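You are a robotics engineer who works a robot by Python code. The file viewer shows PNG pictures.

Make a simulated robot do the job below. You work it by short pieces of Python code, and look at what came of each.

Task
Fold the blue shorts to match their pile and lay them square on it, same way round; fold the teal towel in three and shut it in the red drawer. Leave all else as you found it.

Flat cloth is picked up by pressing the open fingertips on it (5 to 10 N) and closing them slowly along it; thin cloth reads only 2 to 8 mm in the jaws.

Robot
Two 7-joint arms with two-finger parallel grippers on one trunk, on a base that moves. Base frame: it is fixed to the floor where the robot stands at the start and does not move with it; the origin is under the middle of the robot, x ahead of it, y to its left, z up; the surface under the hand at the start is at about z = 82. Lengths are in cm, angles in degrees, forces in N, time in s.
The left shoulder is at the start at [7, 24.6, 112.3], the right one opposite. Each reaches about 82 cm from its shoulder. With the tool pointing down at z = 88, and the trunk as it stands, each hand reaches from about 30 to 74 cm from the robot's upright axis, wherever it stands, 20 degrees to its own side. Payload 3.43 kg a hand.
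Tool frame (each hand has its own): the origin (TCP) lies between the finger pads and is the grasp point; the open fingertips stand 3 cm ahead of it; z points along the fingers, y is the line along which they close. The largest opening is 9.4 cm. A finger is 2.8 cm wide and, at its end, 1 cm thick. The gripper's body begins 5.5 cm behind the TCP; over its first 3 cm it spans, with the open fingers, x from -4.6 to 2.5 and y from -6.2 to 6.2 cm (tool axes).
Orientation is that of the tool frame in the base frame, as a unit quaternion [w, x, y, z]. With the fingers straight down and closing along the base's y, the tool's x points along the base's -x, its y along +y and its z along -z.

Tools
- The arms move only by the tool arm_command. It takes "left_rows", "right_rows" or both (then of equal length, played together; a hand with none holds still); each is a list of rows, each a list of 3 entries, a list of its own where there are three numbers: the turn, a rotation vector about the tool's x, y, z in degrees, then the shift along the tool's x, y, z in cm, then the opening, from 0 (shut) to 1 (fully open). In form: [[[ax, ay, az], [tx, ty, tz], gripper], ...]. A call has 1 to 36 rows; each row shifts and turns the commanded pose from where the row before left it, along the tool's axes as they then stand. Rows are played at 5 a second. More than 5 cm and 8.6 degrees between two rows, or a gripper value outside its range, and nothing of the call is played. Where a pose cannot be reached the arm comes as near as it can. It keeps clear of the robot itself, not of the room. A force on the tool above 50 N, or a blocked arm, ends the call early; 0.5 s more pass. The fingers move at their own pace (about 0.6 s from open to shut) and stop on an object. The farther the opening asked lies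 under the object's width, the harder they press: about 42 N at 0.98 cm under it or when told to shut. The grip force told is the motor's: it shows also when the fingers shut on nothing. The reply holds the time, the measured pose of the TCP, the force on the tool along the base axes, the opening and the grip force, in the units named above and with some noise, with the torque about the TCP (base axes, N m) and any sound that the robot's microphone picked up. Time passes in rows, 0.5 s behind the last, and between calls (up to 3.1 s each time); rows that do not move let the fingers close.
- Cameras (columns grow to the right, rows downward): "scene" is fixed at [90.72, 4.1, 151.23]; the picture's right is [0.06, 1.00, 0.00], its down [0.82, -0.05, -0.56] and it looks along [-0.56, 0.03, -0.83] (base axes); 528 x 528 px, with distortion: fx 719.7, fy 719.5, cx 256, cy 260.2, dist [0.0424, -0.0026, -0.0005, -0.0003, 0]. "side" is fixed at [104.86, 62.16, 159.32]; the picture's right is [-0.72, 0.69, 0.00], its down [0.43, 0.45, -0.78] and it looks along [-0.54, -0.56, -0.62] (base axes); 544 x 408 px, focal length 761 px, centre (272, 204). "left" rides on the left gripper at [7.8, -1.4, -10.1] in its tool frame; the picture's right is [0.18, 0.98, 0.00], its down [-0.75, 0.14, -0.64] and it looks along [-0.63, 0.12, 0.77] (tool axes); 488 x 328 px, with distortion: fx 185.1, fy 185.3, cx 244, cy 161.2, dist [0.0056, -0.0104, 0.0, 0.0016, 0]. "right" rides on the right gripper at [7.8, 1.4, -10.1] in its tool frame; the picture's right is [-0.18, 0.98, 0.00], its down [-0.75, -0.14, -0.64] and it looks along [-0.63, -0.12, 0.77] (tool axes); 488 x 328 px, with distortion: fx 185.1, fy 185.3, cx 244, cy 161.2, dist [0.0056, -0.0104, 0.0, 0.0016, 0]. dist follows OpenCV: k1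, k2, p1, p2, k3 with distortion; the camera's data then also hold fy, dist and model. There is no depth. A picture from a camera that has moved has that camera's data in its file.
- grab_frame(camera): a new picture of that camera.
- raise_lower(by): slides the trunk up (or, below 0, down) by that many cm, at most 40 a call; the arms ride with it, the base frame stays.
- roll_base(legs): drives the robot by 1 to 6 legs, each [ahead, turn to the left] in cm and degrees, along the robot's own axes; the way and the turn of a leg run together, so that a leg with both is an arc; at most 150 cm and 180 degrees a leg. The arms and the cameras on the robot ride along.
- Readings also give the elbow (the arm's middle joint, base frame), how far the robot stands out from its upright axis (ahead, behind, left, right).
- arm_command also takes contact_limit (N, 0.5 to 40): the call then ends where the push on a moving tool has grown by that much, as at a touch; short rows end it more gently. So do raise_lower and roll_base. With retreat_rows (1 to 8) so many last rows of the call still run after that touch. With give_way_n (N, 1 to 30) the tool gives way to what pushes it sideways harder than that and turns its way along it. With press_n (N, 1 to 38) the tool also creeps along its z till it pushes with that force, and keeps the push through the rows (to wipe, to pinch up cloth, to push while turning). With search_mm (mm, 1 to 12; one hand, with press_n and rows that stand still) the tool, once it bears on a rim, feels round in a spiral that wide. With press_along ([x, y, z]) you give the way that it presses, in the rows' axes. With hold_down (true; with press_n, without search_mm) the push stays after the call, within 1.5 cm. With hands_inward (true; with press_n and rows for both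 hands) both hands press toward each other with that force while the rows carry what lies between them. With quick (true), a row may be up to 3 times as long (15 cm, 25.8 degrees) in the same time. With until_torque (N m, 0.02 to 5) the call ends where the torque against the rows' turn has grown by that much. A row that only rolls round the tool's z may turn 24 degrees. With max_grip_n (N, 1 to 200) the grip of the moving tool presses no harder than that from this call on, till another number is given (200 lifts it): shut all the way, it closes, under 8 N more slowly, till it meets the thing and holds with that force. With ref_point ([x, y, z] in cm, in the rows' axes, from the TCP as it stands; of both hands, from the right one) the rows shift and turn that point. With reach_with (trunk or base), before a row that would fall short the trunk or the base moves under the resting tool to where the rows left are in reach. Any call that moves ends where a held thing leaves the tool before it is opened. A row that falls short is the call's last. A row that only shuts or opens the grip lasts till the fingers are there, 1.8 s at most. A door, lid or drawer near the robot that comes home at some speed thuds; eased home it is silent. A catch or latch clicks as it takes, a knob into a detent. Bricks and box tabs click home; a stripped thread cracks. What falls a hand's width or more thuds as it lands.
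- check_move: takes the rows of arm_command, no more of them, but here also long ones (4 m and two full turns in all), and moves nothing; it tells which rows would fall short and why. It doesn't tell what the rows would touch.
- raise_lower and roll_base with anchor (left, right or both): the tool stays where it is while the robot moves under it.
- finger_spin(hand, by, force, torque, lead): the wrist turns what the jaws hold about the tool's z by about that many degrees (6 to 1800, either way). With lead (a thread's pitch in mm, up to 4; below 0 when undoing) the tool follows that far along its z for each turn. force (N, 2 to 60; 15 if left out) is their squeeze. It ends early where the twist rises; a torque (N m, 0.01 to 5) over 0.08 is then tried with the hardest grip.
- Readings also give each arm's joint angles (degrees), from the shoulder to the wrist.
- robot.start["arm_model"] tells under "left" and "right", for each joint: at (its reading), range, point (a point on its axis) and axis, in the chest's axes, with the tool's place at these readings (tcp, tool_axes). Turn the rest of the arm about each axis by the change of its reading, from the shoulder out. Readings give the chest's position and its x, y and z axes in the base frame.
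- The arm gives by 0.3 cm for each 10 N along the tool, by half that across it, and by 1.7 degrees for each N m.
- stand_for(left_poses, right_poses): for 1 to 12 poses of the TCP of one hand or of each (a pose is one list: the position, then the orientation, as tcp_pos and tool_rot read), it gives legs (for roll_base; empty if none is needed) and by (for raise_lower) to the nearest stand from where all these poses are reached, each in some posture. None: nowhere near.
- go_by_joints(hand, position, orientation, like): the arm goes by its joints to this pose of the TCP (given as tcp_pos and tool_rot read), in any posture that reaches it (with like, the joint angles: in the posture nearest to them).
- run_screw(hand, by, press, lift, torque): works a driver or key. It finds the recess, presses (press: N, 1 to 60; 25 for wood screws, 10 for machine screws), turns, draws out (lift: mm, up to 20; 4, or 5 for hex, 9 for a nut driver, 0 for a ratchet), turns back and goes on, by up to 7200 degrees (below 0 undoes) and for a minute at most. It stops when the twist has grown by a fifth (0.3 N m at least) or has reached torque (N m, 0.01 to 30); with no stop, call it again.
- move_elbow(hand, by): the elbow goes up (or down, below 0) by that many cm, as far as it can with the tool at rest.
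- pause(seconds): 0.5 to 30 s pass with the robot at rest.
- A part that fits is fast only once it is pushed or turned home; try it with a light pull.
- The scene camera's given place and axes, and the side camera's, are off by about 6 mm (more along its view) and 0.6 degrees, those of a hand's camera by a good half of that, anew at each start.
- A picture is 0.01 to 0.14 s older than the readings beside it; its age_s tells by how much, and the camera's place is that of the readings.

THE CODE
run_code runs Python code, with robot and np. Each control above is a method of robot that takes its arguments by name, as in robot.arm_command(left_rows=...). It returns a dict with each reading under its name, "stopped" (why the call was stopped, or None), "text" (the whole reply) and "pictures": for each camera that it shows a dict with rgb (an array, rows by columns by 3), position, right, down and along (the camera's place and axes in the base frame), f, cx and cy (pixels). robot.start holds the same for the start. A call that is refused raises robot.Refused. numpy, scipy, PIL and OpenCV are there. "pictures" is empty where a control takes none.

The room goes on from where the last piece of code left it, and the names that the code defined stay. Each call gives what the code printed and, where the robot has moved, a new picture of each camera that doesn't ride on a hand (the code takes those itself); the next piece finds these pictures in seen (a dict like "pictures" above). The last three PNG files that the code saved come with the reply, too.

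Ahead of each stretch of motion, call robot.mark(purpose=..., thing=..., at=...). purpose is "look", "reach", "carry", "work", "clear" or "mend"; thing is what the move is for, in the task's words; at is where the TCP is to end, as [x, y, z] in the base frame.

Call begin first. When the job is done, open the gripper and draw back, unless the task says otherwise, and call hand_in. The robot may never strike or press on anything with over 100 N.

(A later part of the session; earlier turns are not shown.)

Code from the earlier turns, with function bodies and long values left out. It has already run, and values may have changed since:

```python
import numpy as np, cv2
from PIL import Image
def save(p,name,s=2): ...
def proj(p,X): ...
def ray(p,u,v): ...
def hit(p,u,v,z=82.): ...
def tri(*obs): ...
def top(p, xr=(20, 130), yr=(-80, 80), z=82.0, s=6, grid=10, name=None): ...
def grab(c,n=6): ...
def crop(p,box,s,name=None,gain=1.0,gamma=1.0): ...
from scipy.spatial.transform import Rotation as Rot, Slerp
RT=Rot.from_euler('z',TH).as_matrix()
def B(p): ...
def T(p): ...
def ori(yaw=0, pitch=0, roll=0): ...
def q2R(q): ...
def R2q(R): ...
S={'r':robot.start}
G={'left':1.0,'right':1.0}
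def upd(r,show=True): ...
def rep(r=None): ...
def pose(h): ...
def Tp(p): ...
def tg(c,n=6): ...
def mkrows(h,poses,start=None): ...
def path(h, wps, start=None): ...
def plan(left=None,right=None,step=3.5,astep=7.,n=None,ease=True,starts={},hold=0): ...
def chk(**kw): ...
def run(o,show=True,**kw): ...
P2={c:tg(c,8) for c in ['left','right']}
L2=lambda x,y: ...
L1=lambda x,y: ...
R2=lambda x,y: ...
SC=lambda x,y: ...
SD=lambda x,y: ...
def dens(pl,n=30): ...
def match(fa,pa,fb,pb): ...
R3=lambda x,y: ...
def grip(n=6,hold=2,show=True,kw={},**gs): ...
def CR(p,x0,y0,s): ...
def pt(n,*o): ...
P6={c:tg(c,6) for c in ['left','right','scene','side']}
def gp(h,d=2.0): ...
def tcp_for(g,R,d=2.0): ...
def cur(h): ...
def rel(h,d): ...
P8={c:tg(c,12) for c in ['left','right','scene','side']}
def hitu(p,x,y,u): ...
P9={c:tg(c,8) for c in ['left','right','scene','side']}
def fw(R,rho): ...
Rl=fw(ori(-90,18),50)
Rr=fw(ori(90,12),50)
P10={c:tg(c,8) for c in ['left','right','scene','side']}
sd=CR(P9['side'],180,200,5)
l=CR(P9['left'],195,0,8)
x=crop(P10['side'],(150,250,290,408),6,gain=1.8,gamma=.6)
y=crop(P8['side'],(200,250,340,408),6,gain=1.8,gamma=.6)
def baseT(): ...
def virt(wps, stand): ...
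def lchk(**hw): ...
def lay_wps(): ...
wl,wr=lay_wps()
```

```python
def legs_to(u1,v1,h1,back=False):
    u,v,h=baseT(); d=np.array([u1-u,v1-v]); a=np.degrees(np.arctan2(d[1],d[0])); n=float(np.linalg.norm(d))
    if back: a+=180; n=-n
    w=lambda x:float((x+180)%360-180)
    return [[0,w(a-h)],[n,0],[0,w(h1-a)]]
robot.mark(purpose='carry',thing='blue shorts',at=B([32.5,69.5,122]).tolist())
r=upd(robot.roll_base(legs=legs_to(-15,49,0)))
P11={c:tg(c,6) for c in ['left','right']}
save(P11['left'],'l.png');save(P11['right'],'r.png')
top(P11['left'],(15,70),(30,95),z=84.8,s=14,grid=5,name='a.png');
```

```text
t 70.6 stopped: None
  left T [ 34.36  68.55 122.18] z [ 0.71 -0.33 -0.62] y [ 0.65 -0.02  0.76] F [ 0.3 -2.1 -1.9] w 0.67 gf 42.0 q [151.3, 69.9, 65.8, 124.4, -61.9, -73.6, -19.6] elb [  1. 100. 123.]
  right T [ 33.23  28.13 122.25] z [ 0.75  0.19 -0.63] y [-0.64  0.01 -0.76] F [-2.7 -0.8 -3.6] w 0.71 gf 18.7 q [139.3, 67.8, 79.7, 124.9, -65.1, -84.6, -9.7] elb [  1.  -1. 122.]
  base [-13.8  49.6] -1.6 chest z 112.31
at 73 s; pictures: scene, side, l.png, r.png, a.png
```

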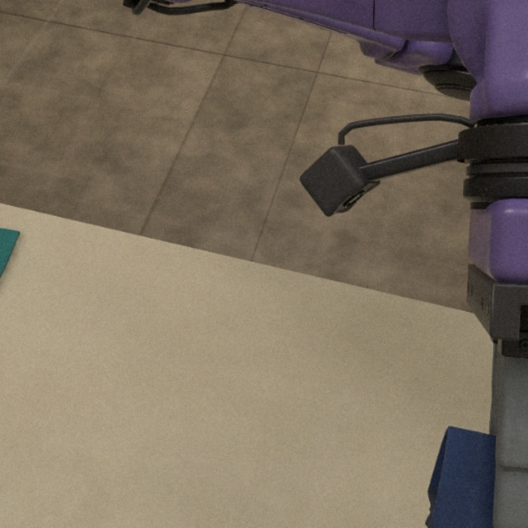

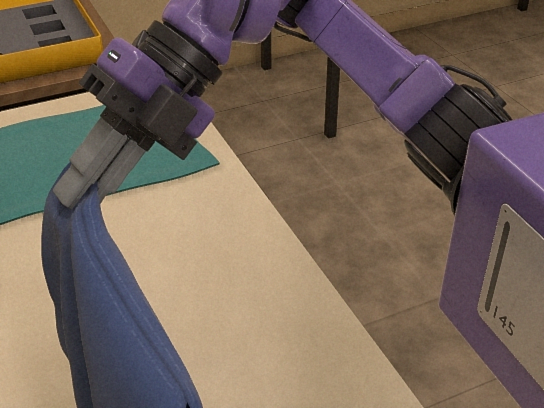

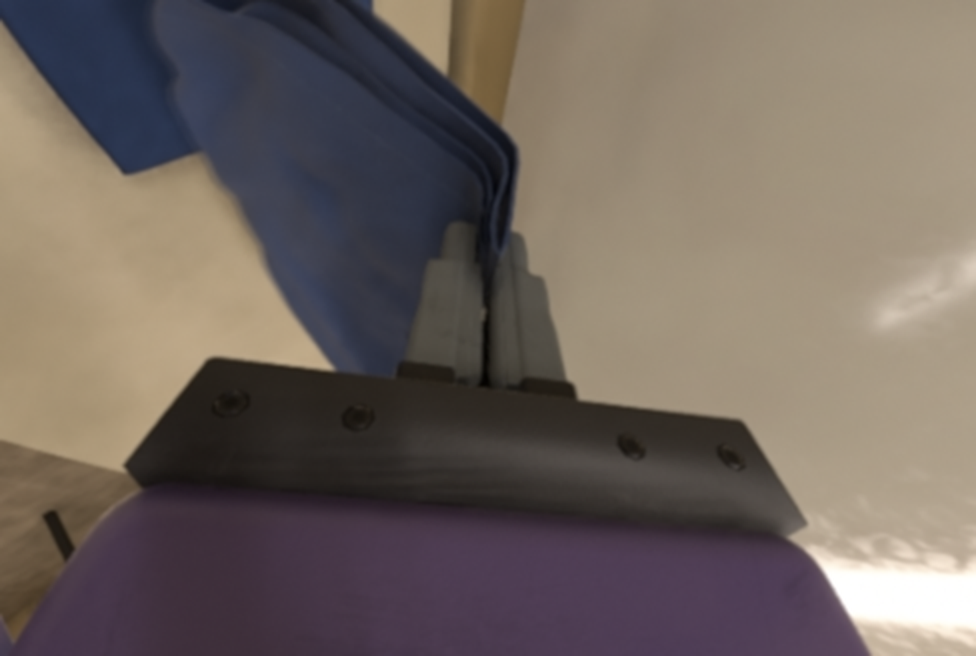

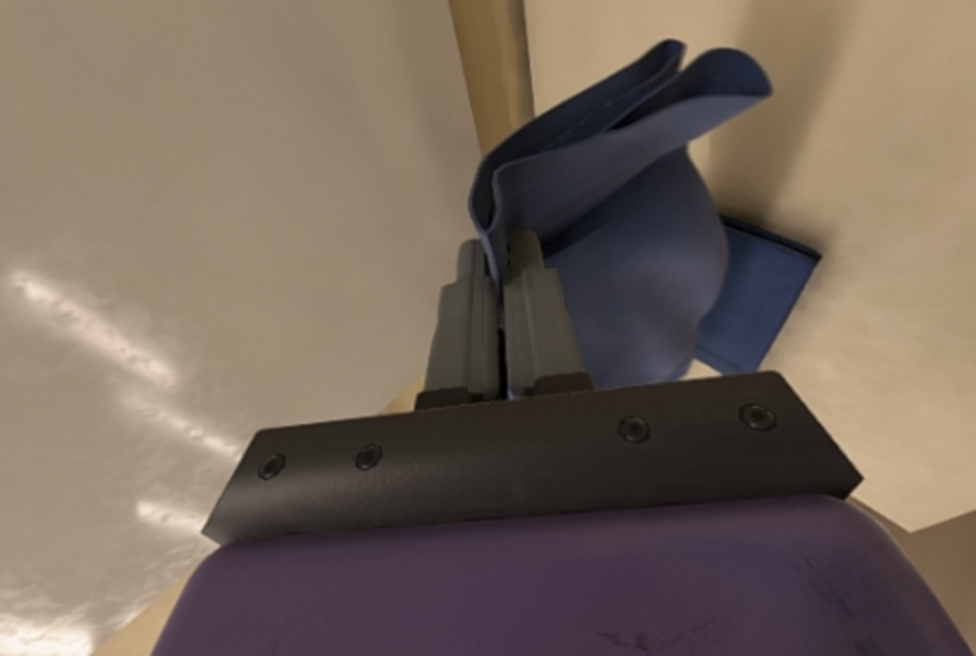

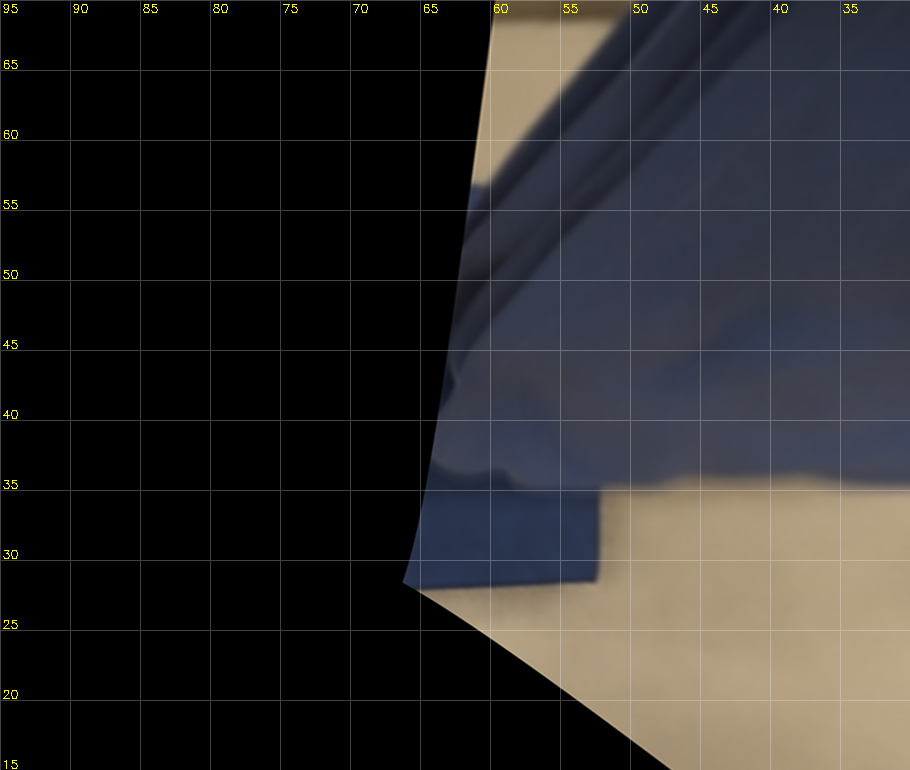

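```python
l=CR(P11['left'],0,0,2); rr=CR(P11['right'],0,0,2)
print(tri(l(126,174),rr(818,262)))
a=top(P11['right'],(20,45),(45,85),z=84.8,s=24,grid=5); b=top(P2['left'],(20,45),(45,85),z=84.8,s=24,grid=5)
Image.fromarray(np.vstack([a,b])).save('a.png')
# odometry check: right fingertips in the side camera, then and now
for nm,Pk,tip in [('before',P10['side'],None)]:
    pass
sd=tg('side',6); X=gp('right',3.0); print(X,proj(sd,X)); 
im=crop(sd,(40,140,140,240),6); u,v=proj(sd,X); cv2.circle(im,(int((u-40+.5)*6),int((v-140+.5)*6)),4,(255,0,0),-1)
X0=np.array([22.42,-5.07,122.22])+3*np.array([.75,.21,-.63]); u,v=proj(P10['side'],X0); print(u,v)
X1=np.array([22.48,35.32,122.21])+3*np.array([.72,-.31,-.62]); u,v=proj(P10['side'],X1); im2=crop(P10['side'],(180,150,280,250),6); cv2.circle(im2,(int((u-180+.5)*6),int((v-150+.5)*6)),4,(255,0,0),-1)
Image.fromarray(np.hstack([im,im2])).save('b.png')
```

```text
(array([28.39810272, 52.08359644, 84.23766084]), [0.2070551655646743, 0.20705516556467746])
[ 35.48917791  28.69200173 120.35634356] [ 63.64605748 206.54948687]
91.34029309075456 21.359304632382162
at 73 s; pictures: a.png, b.png
```

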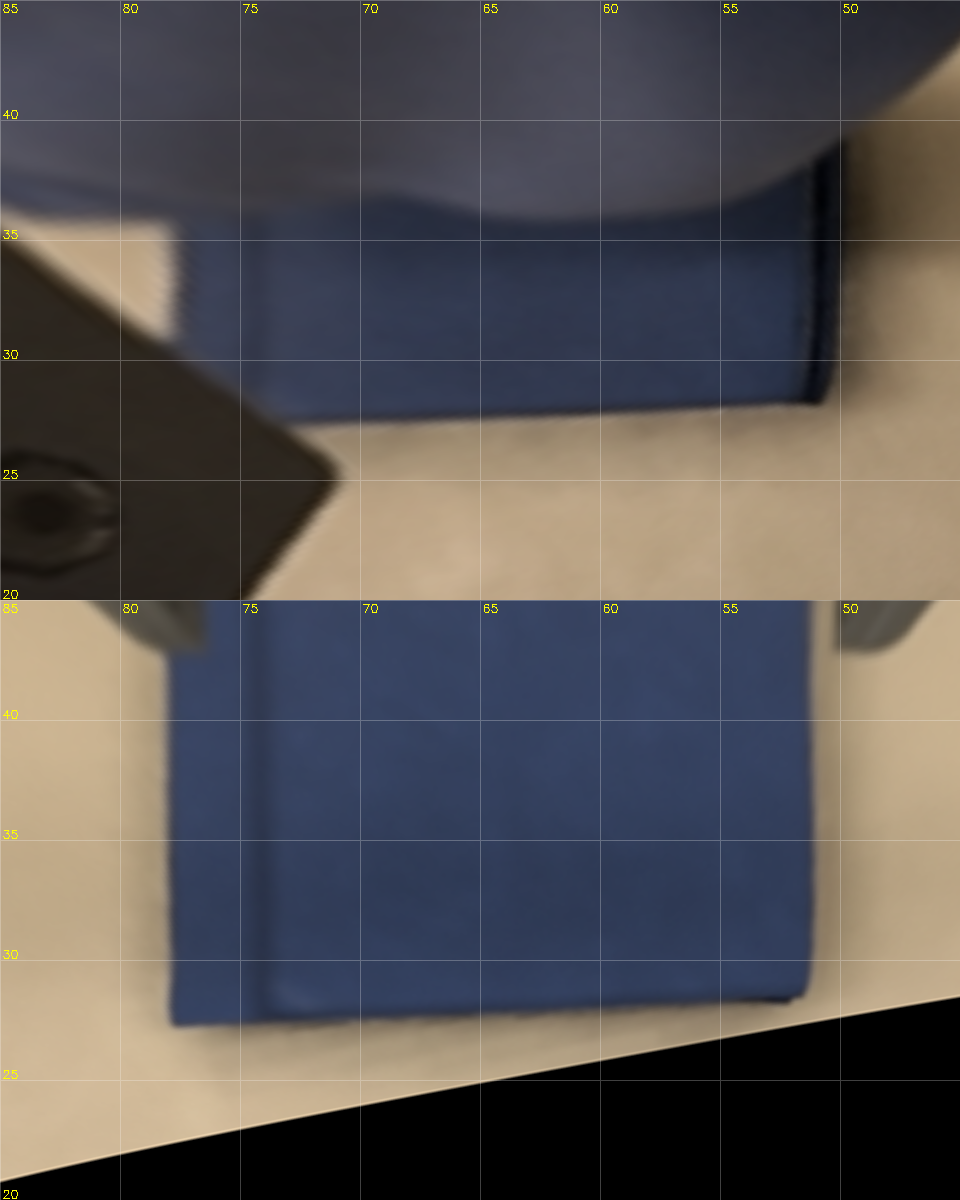

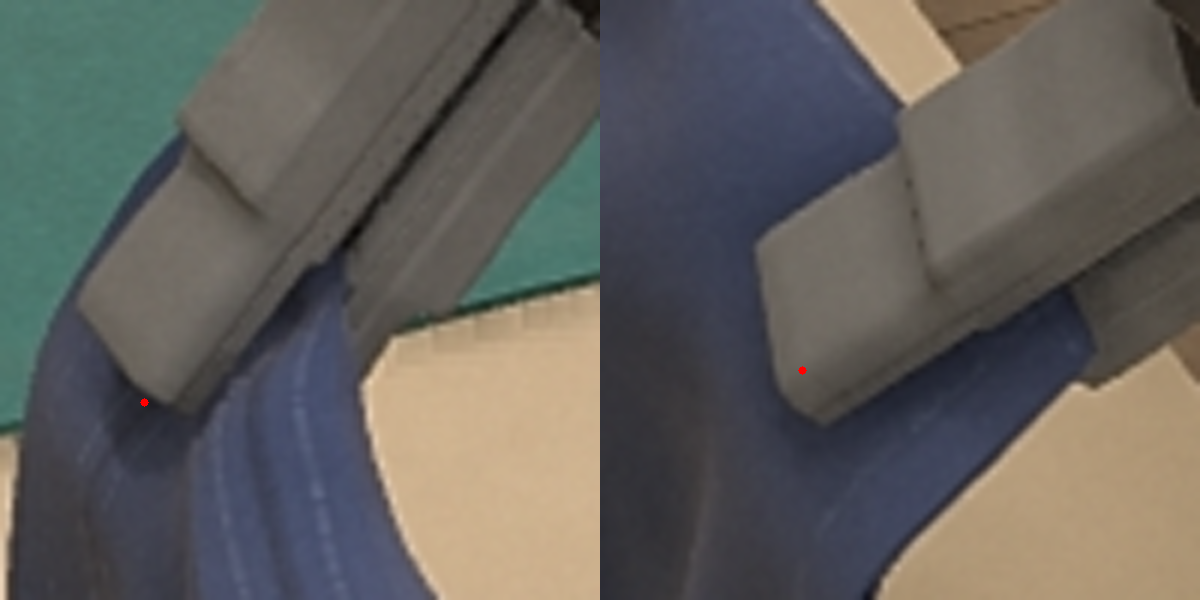

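```python
def lay_wps():
    wl=[];wr=[]
    for u,zl,zr,rho in [(61,118,117,50),(54,111,109,48),(44,101,98.5,45),(37,93,90,42),(33.5,89,86.5,40)]:
        Rl=fw(ori(-90,16),rho);Rr=fw(ori(90,12),rho)
        wl.append((tcp_for([u+1.5,68.1,zl],Rl),Rl)); wr.append((tcp_for([u,28.9,zr],Rr),Rr))
    return wl,wr
wl,wr=lay_wps()
robot.mark(purpose='carry',thing='blue shorts, legs onto the pile',at=B(wl[-1][0]).tolist())
r=run(plan(left=wl[:1],right=wr[:1],step=3,hold=1),show=False)
if not r['stopped']: r=run(plan(left=wl[1:],right=wr[1:],step=2.2,hold=2))
P12={c:tg(c,6) for c in ['left','right']}
save(P12['left'],'l.png',3);save(P12['right'],'r.png',3)
```

```text
t 81.7 stopped: None
  left T [33.75 68.77 90.39] z [ 0.62 -0.27 -0.74] y [0.77 0.   0.64] F [ 0.2 -0.8 -0.1] w 0.67 gf 41.5 q [118.4, 72.4, 44.4, 135.7, -123.2, -50.0, 2.5] elb [  5. 101. 116.]
  right T [32.22 28.45 88.11] z [ 0.63  0.21 -0.75] y [-0.77 -0.   -0.64] F [-2.1 -0.3 -2.3] w 0.7 gf 18.5 q [100.5, 72.4, 58.8, 135.2, -127.2, -55.2, 2.9] elb [  3.  -2. 113.]
  base [-13.8  49.6] -1.5 chest z 112.26
  > left joints allow a turn about the tool's z of: [230.0, -170.0]
  > right joints allow a turn about the tool's z of: [170.0, -230.0]
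at 82 s; pictures: scene, side, l.png, r.png
```

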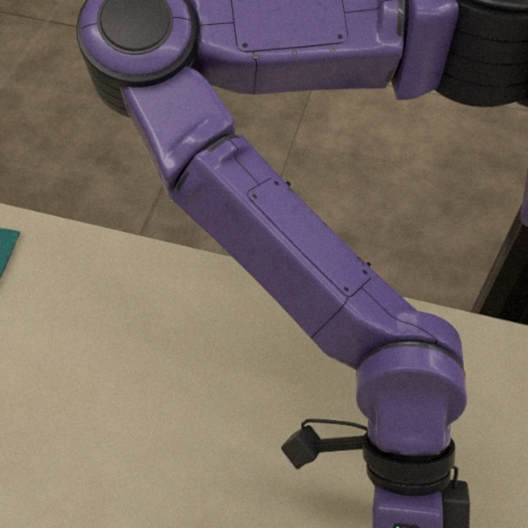

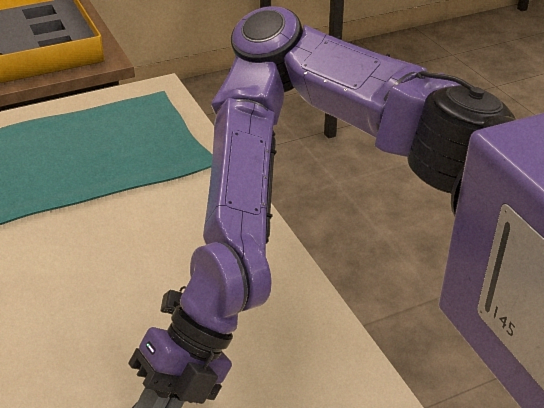

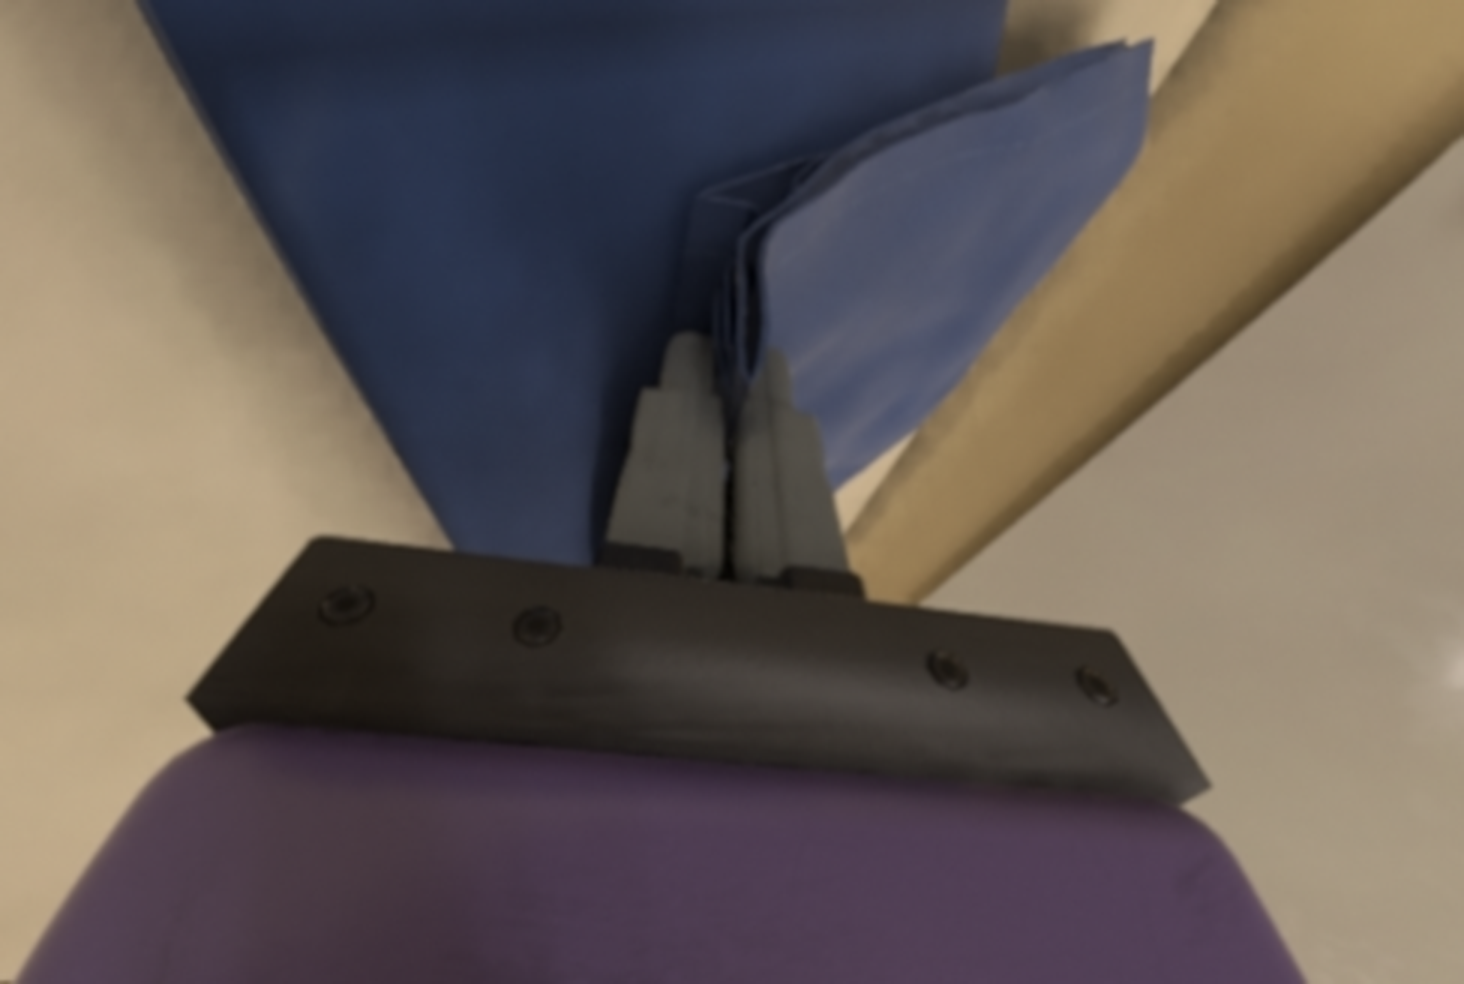

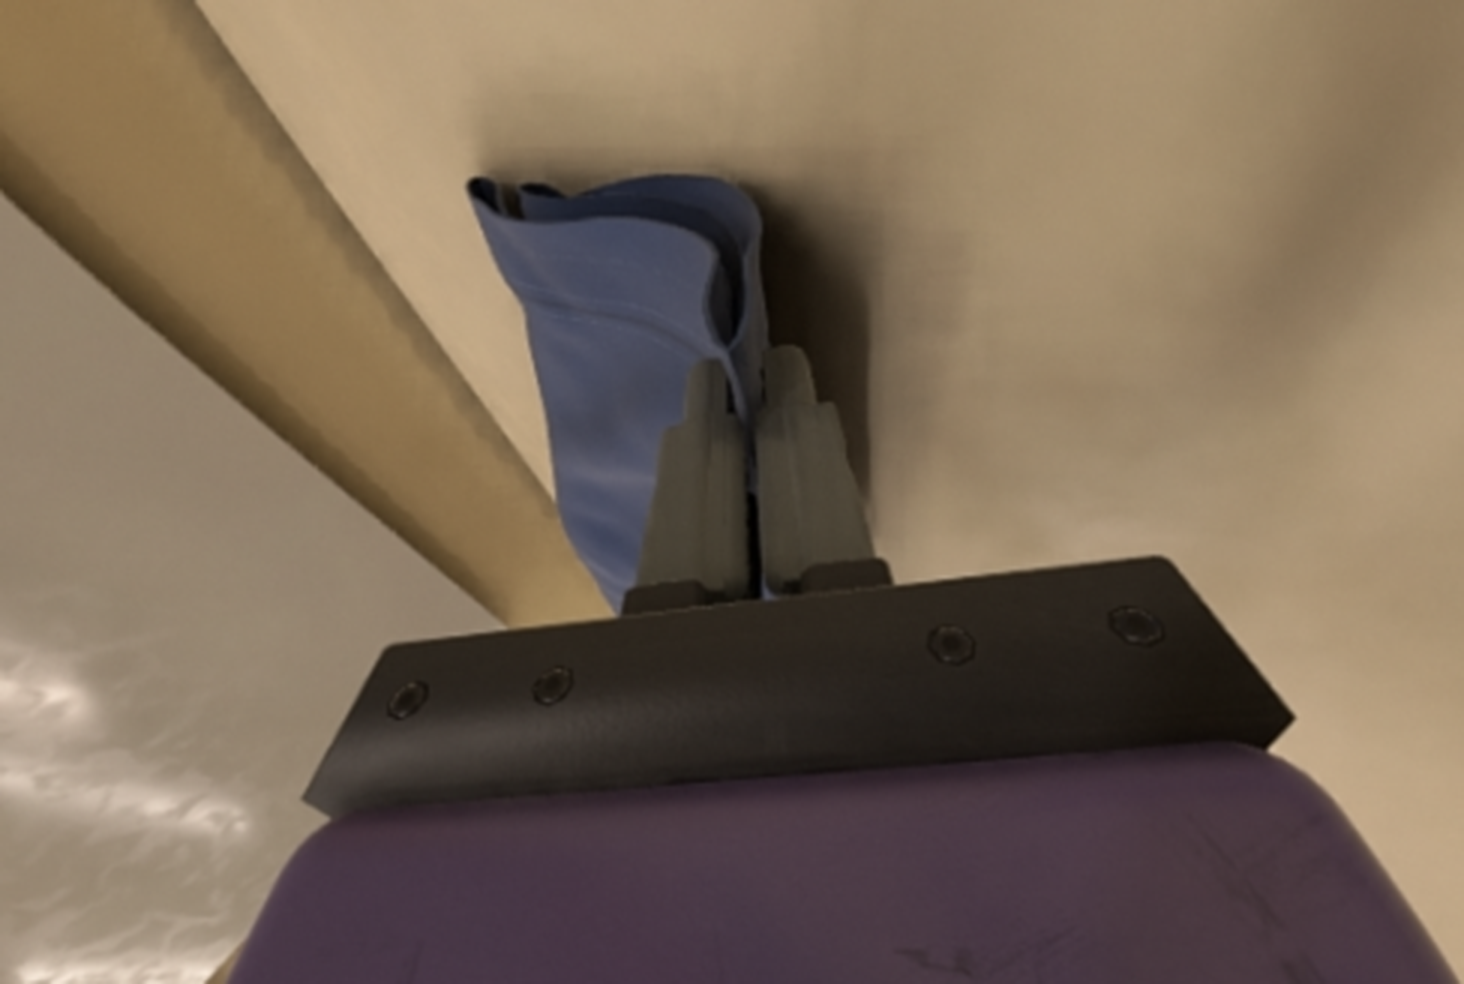

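```python
a=top(P12['left'],(22,68),(45,85),z=85.5,s=18,grid=5); b=top(P12['right'],(22,68),(15,55),z=83,s=18,grid=5)
Image.fromarray(np.clip(np.hstack([a,b])*1.6,0,255).astype(np.uint8)).save('a.png')
crop(P12['left'],(210,0,400,150),7,'b.png',gain=1.9,gamma=.75);
crop(P12['right'],(145,45,275,150),9,'c.png',gain=1.9,gamma=.75);
print(P12['left']['position'],P12['right']['position'])
```

```text
[27.74511393 78.9716959  95.27      ] [25.84338402 18.88396151 93.44      ]
at 82 s; pictures: a.png, b.png, c.png
```

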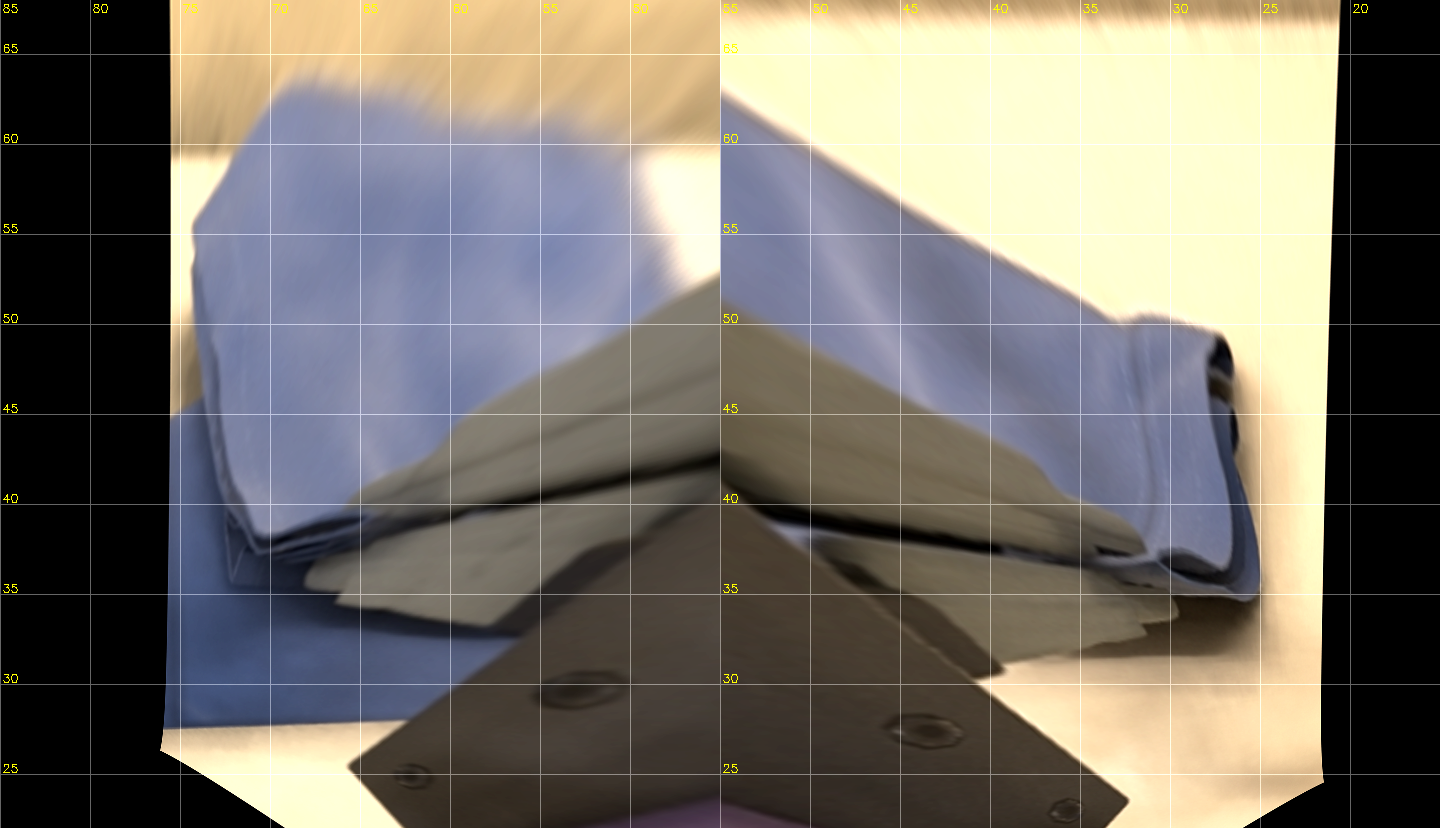

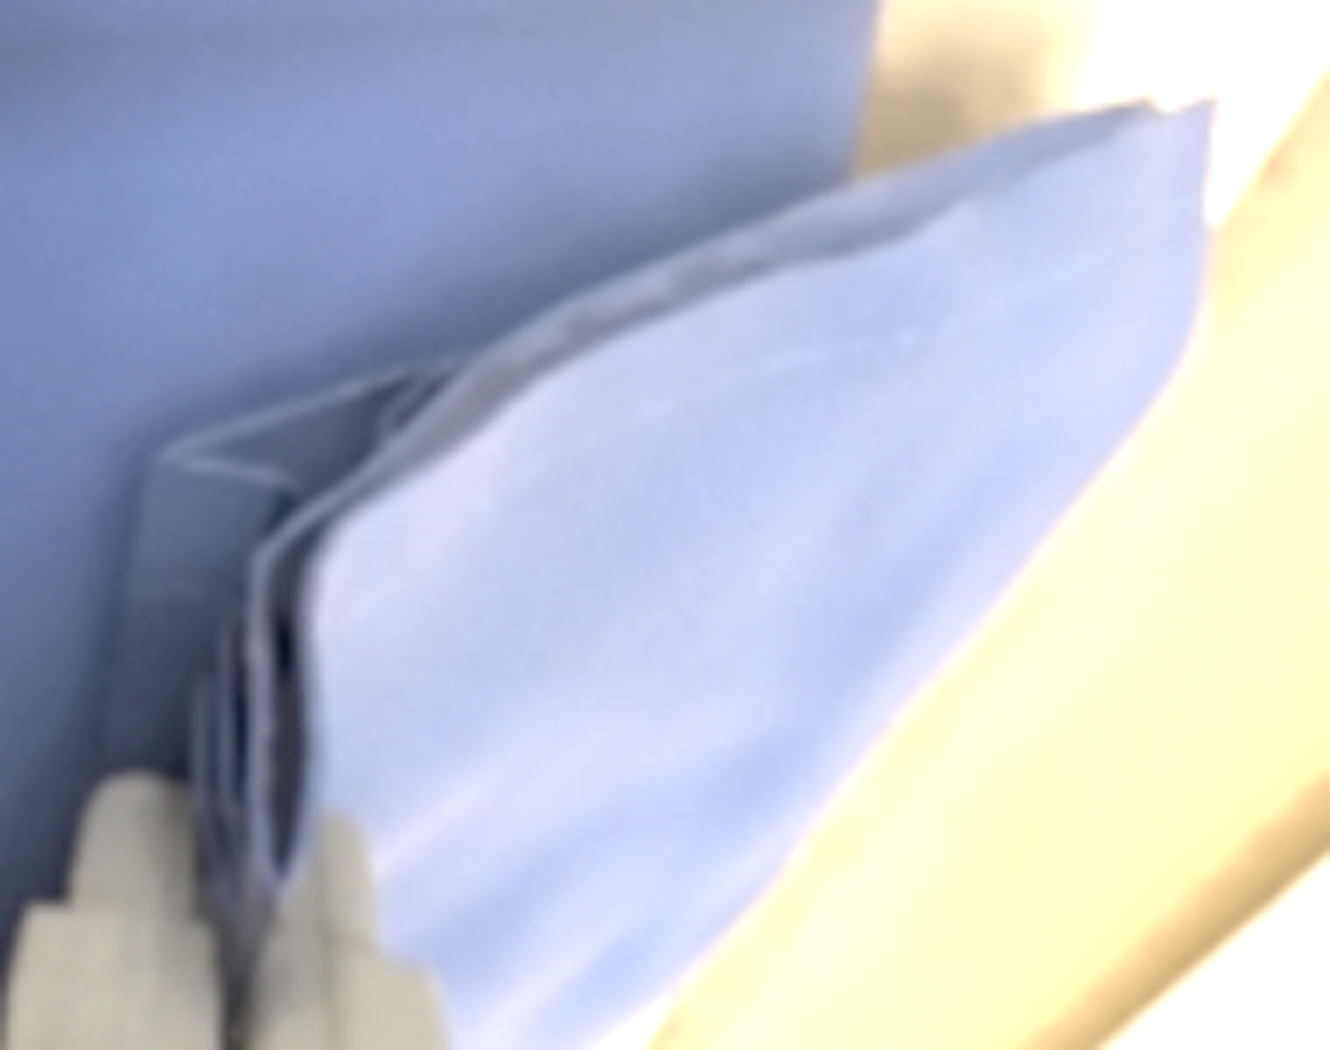

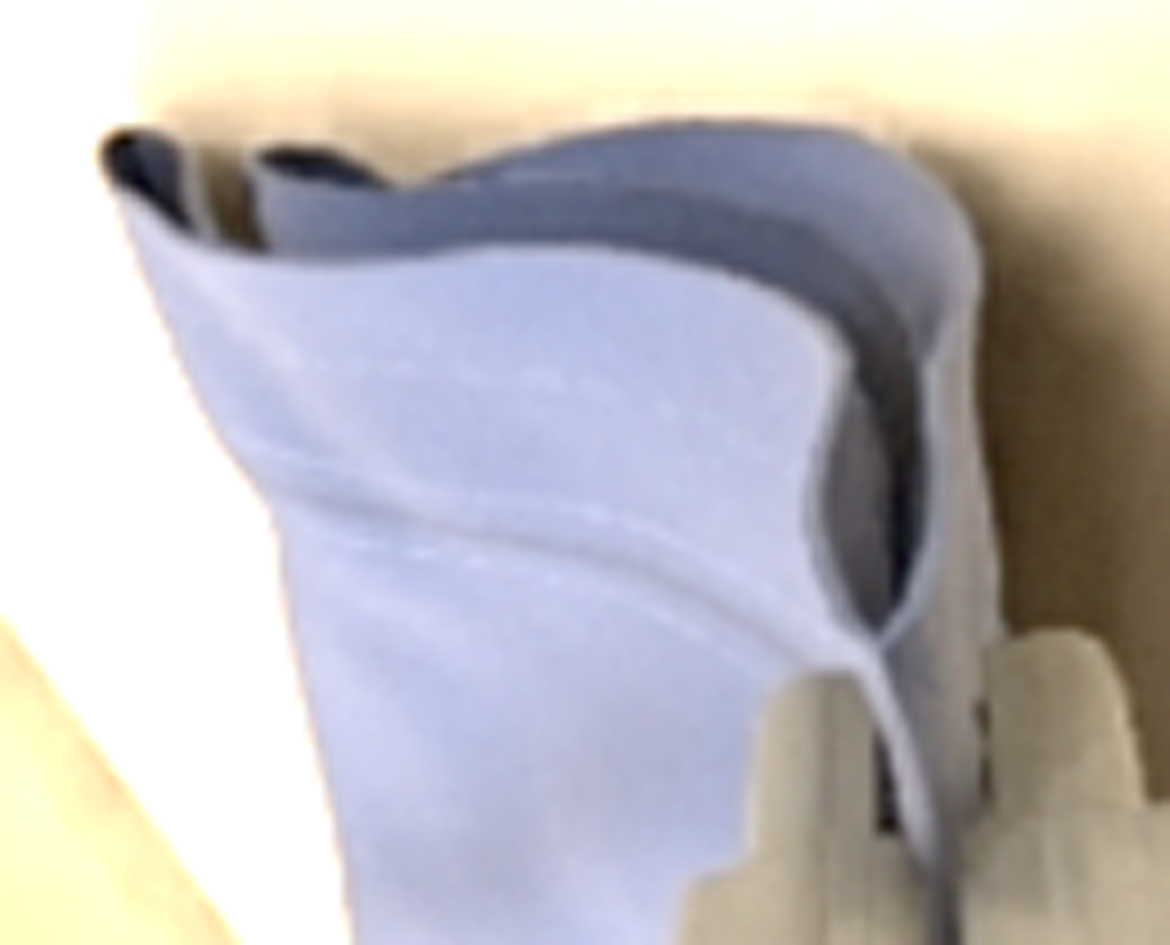

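```python
l=CR(P10['left'],40,0,6); s10=CR(P10['side'],150,250,6)
print(P10['left']['position'])
for xy in [(230,10),(222,70),(295,215),(280,275),(440,560),(490,650)]:
    print(xy,[hitu(*l(*xy),u).round(1) for u in (21,23,25)])
print('tip',tri(s10(640,738),l(345,0)), tri(s10(545,852),l(222,60)))
l=CR(P10['left'],60,0,4)
for xy in [(290,500),(430,735)]: print(xy,[hitu(*l(*xy),u).round(1) for u in (21,23,25)])
a=CR(P10['scene'],0,0,1)
for xy in [(22,357),(130,395),(210,435),(275,458),(355,476),(445,504),(490,527)]: print('A',xy,[hitu(*a(*xy),u).round(1) for u in (25,27)])
```

```text
[ 16.13447402  45.85203647 125.79      ]
(230, 10) [array([ 21. ,  38.1, 104.5]), array([23. , 34.9, 95.8]), array([25. , 31.8, 87. ])]
(222, 70) [array([ 21. ,  36.8, 102.6]), array([23. , 33. , 93.1]), array([25. , 29.3, 83.6])]
(295, 215) [array([ 21. ,  34.9, 103. ]), array([23. , 30.4, 93.7]), array([25. , 25.9, 84.3])]
(280, 275) [array([21. , 32.5, 99.9]), array([23. , 27. , 89.2]), array([25. , 21.6, 78.6])]
(440, 560) [array([ 21. ,  27.2, 101.4]), array([23. , 19.5, 91.4]), array([25. , 11.8, 81.3])]
(490, 650) [array([ 21. ,  24.9, 101.9]), array([23. , 16.3, 92. ]), array([25. ,  7.7, 82.2])]
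tip (array([ 22.7409651 ,  37.69388885, 102.9892696 ]), [0.24043833172207016, 0.24043833172208115]) (array([22.67283015, 33.94737049, 95.34023085]), [0.10642044601449437, 0.1064204460144983])
(290, 500) [array([ 21. ,  22.8, 103.4]), array([23. , 13.4, 94.2]), array([25. ,  3.9, 85. ])]
(430, 735) [array([ 21. ,  10.2, 108.4]), array([ 23. ,  -4.5, 101.2]), array([ 25. , -19.2,  94. ])]
A (22, 357) [array([25. , -5.9, 96.8]), array([ 27. ,  -3.4, 102. ])]
A (130, 395) [array([25. ,  3.4, 94.7]), array([ 27. ,   5. , 100.1])]
A (210, 435) [array([25. , 10.2, 90.3]), array([27. , 11.1, 96.1])]
A (275, 458) [array([25. , 16.1, 88.9]), array([27. , 16.5, 94.9])]
A (355, 476) [array([25. , 23.1, 89.9]), array([27. , 22.8, 95.8])]
A (445, 504) [array([25. , 30.9, 89.2]), array([27. , 29.9, 95.1])]
A (490, 527) [array([25. , 35.3, 86.6]), array([27. , 33.8, 92.8])]
at 82 s; pictures: none, as the robot has not moved
```

```python
Rl=fw(ori(-90,16),42);Rr=fw(ori(90,12),42)
robot.mark(purpose='carry',thing='blue shorts, legs onto the pile',at=B([30.3,68.3,89]).tolist())
run(plan(left=[([31.6,68.5,89.9],Rl),([30.3,68.3,89.0],Rl)],right=[([30.3,28.2,87.3],Rr),([29.0,28.1,86.4],Rr)],step=.8,ease=False,hold=1))
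P13={c:tg(c,6) for c in ['left','right']}
a=top(P13['left'],(22,68),(45,85),z=85.5,s=18,grid=5); b=top(P13['right'],(22,68),(15,55),z=83,s=18,grid=5)
Image.fromarray(np.clip(np.hstack([a,b])*1.6,0,255).astype(np.uint8)).save('a.png')
crop(P13['left'],(190,0,420,170),5,'b.png',gain=1.7,gamma=.75);
crop(P13['right'],(125,35,275,160),7,'c.png',gain=1.7,gamma=.75);
```

```text
t 83.1 stopped: None
  left T [30.36 68.24 89.04] z [ 0.64 -0.28 -0.71] y [ 0.74 -0.    0.67] F [ 0.9 -1.2  0.1] w 0.67 gf 41.6 q [115.1, 76.6, 42.4, 142.2, -134.6, -52.8, 8.8] elb [  3. 101. 114.]
  right T [29.02 28.11 86.39] z [ 0.66  0.21 -0.73] y [-0.74  0.   -0.67] F [-2.  -0.7 -2.1] w 0.7 gf 18.2 q [96.7, 76.7, 56.1, 140.6, -138.8, -56.5, 8.6] elb [  1.  -3. 112.]
  base [-13.8  49.6] -1.5 chest z 112.27
  > left joints allow a turn about the tool's z of: [230.0, -170.0]
  > right joints allow a turn about the tool's z of: [170.0, -230.0]
at 83 s; pictures: scene, side, a.png, b.png, c.png
```

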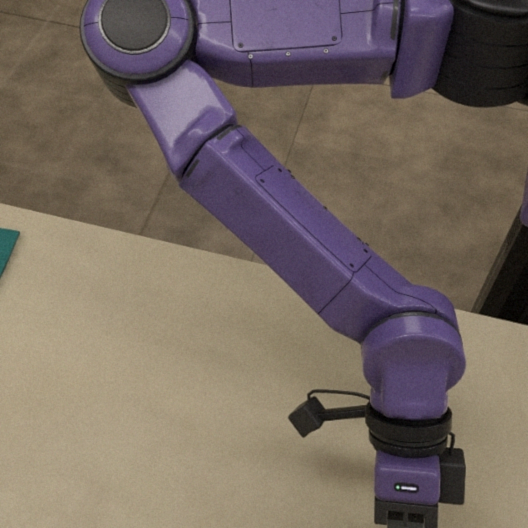

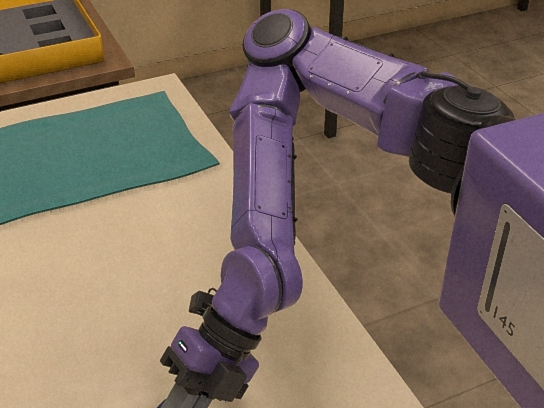

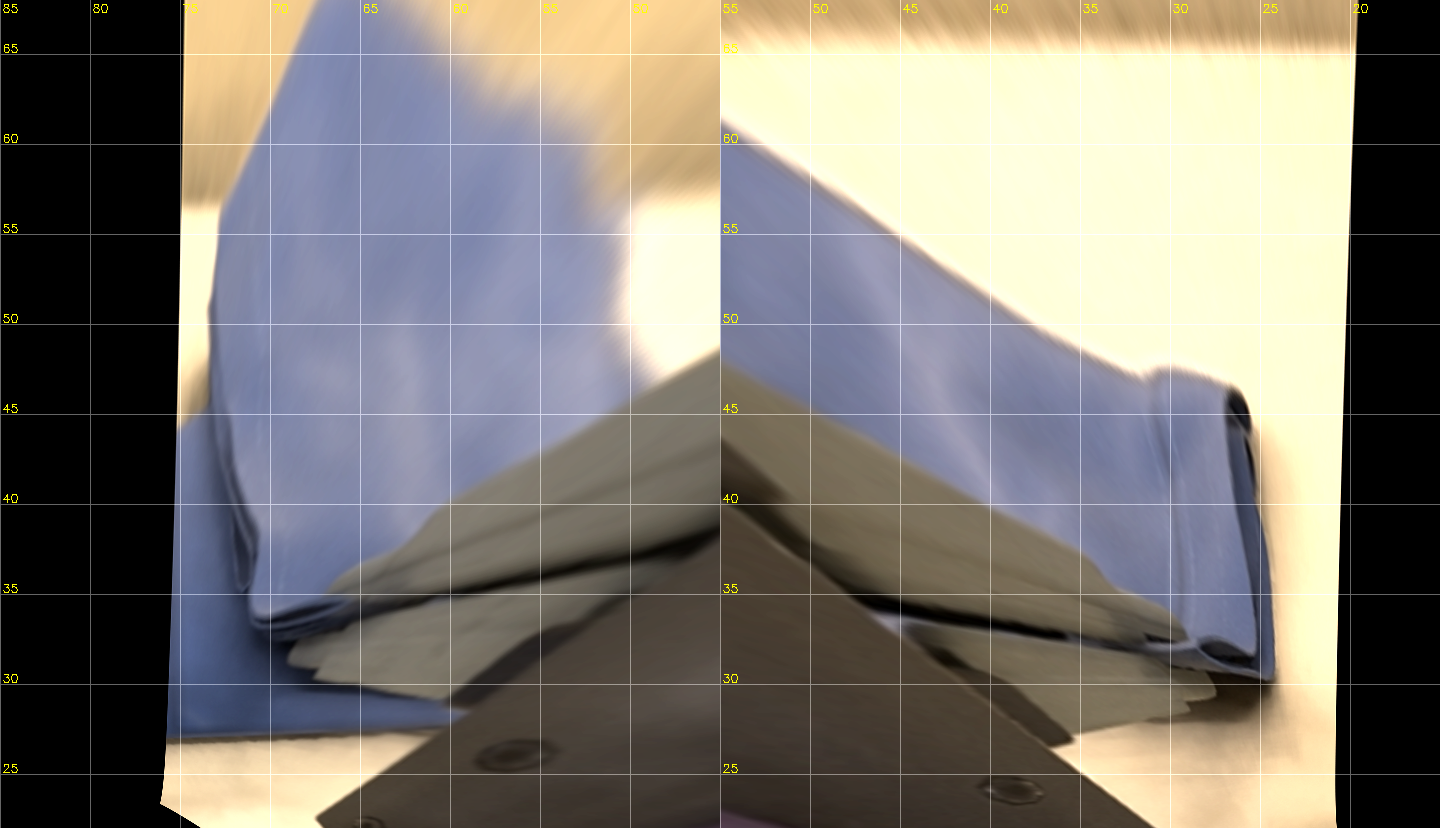

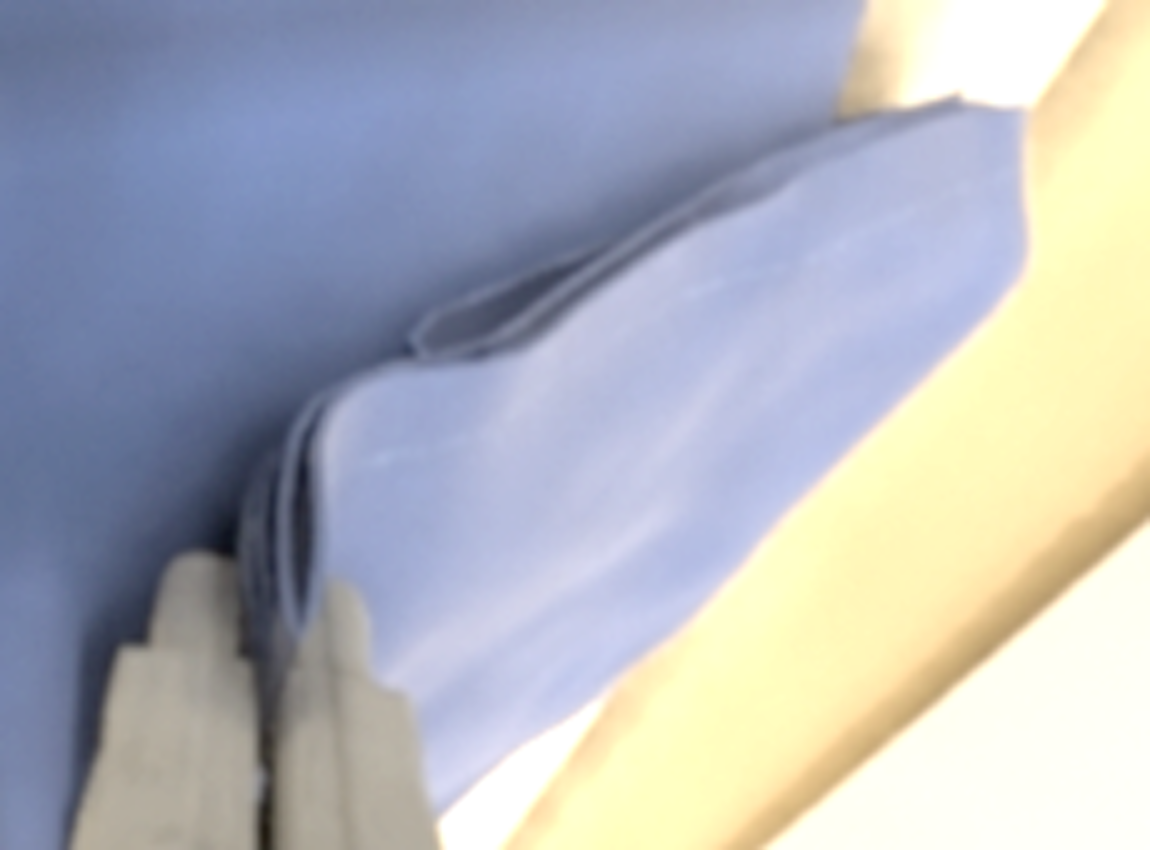

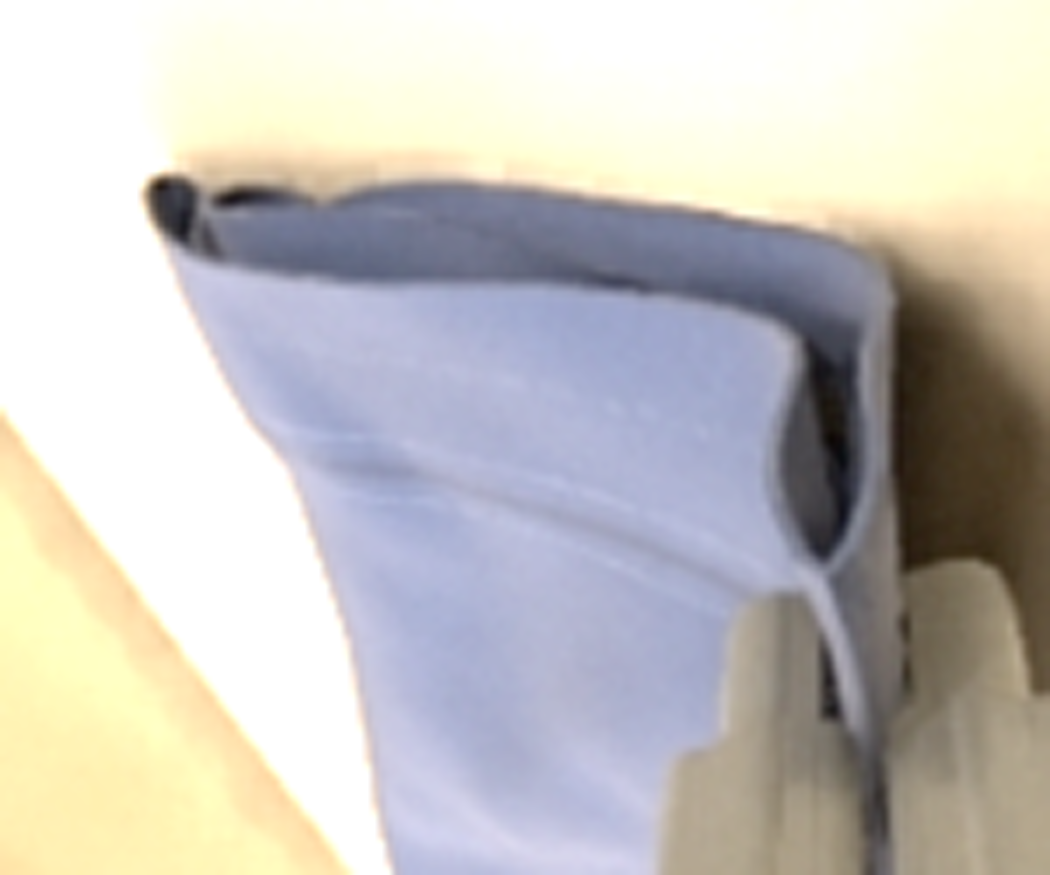

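```python
def along(h,d): p,R=cur(h); return p+(RT.T@R)[:,2]*d
robot.mark(purpose='clear',thing='blue shorts',at=B([39,69,108]).tolist())
grip(left=.28,right=.28,n=2,hold=1,show=False)
wl=[(along('left',-3.2),fw(ori(-90,16),34),.3),([29,70,97],fw(ori(-90,14),15),.6),([39,69,108],ori(-90,5),1)]
wr=[(along('right',-3.2),fw(ori(90,12),34),.3),([28,26,94],fw(ori(90,10),15),.6),([35,25,102],ori(85,3),1)]
o=plan(left=wl,right=wr,step=2.5); print(robot.check_move(**o)['text'])
run(o)
P14={c:tg(c,6) for c in ['left','right']}
a=top(P14['left'],(20,65),(18,85),z=85.5,s=16,grid=5); b=top(P14['right'],(20,65),(18,85),z=83,s=16,grid=5)
Image.fromarray(np.clip(np.vstack([a,b])*1.5,0,255).astype(np.uint8)).save('a.png')
crop(P14['left'],(60,0,420,200),4,'b.png',gain=1.6,gamma=.85);
crop(P14['right'],(60,0,420,200),4,'c.png',gain=1.6,gamma=.85);
```

```text
left hand would fall short: row 2 (row 2: joint 4 at its end (1 is at the shoulder); short by 0.8 cm and 2.0 degrees; another posture of the arm reaches the last pose; with reach_with the robot looks for a place from which the rows are in reach)
t 85.7 stopped: None
  left T [28.95 68.88 90.37] z [ 0.58 -0.28 -0.77] y [0.8 0.  0.6] F [ 0.  -0.9 -0.2] w 2.67 gf 0.1 q [120.5, 80.7, 42.0, 143.9, -119.7, -55.5, -0.2] elb [  1. 102. 114.]
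  right T [26.95 27.48 88.32] z [ 0.57  0.2  -0.8 ] y [-0.82  0.   -0.58] F [-1.7 -1.3 -2.3] w 2.91 gf 0.0 q [102.5, 81.2, 56.8, 143.8, -120.9, -60.5, -0.5] elb [ -1.  -4. 112.]
  base [-13.8  49.6] -1.5 chest z 112.27
  > left hand out of reach, approached as far as the arm can: row 2 (row 2: joint 4 at its end (1 is at the shoulder); short by 0.8 cm and 2.0 degrees)
  > left joints allow a turn about the tool's z of: [230.0, -170.0]
  > right joints allow a turn about the tool's z of: [170.0, -170.0]
at 86 s; pictures: scene, side, a.png, b.png, c.png
```

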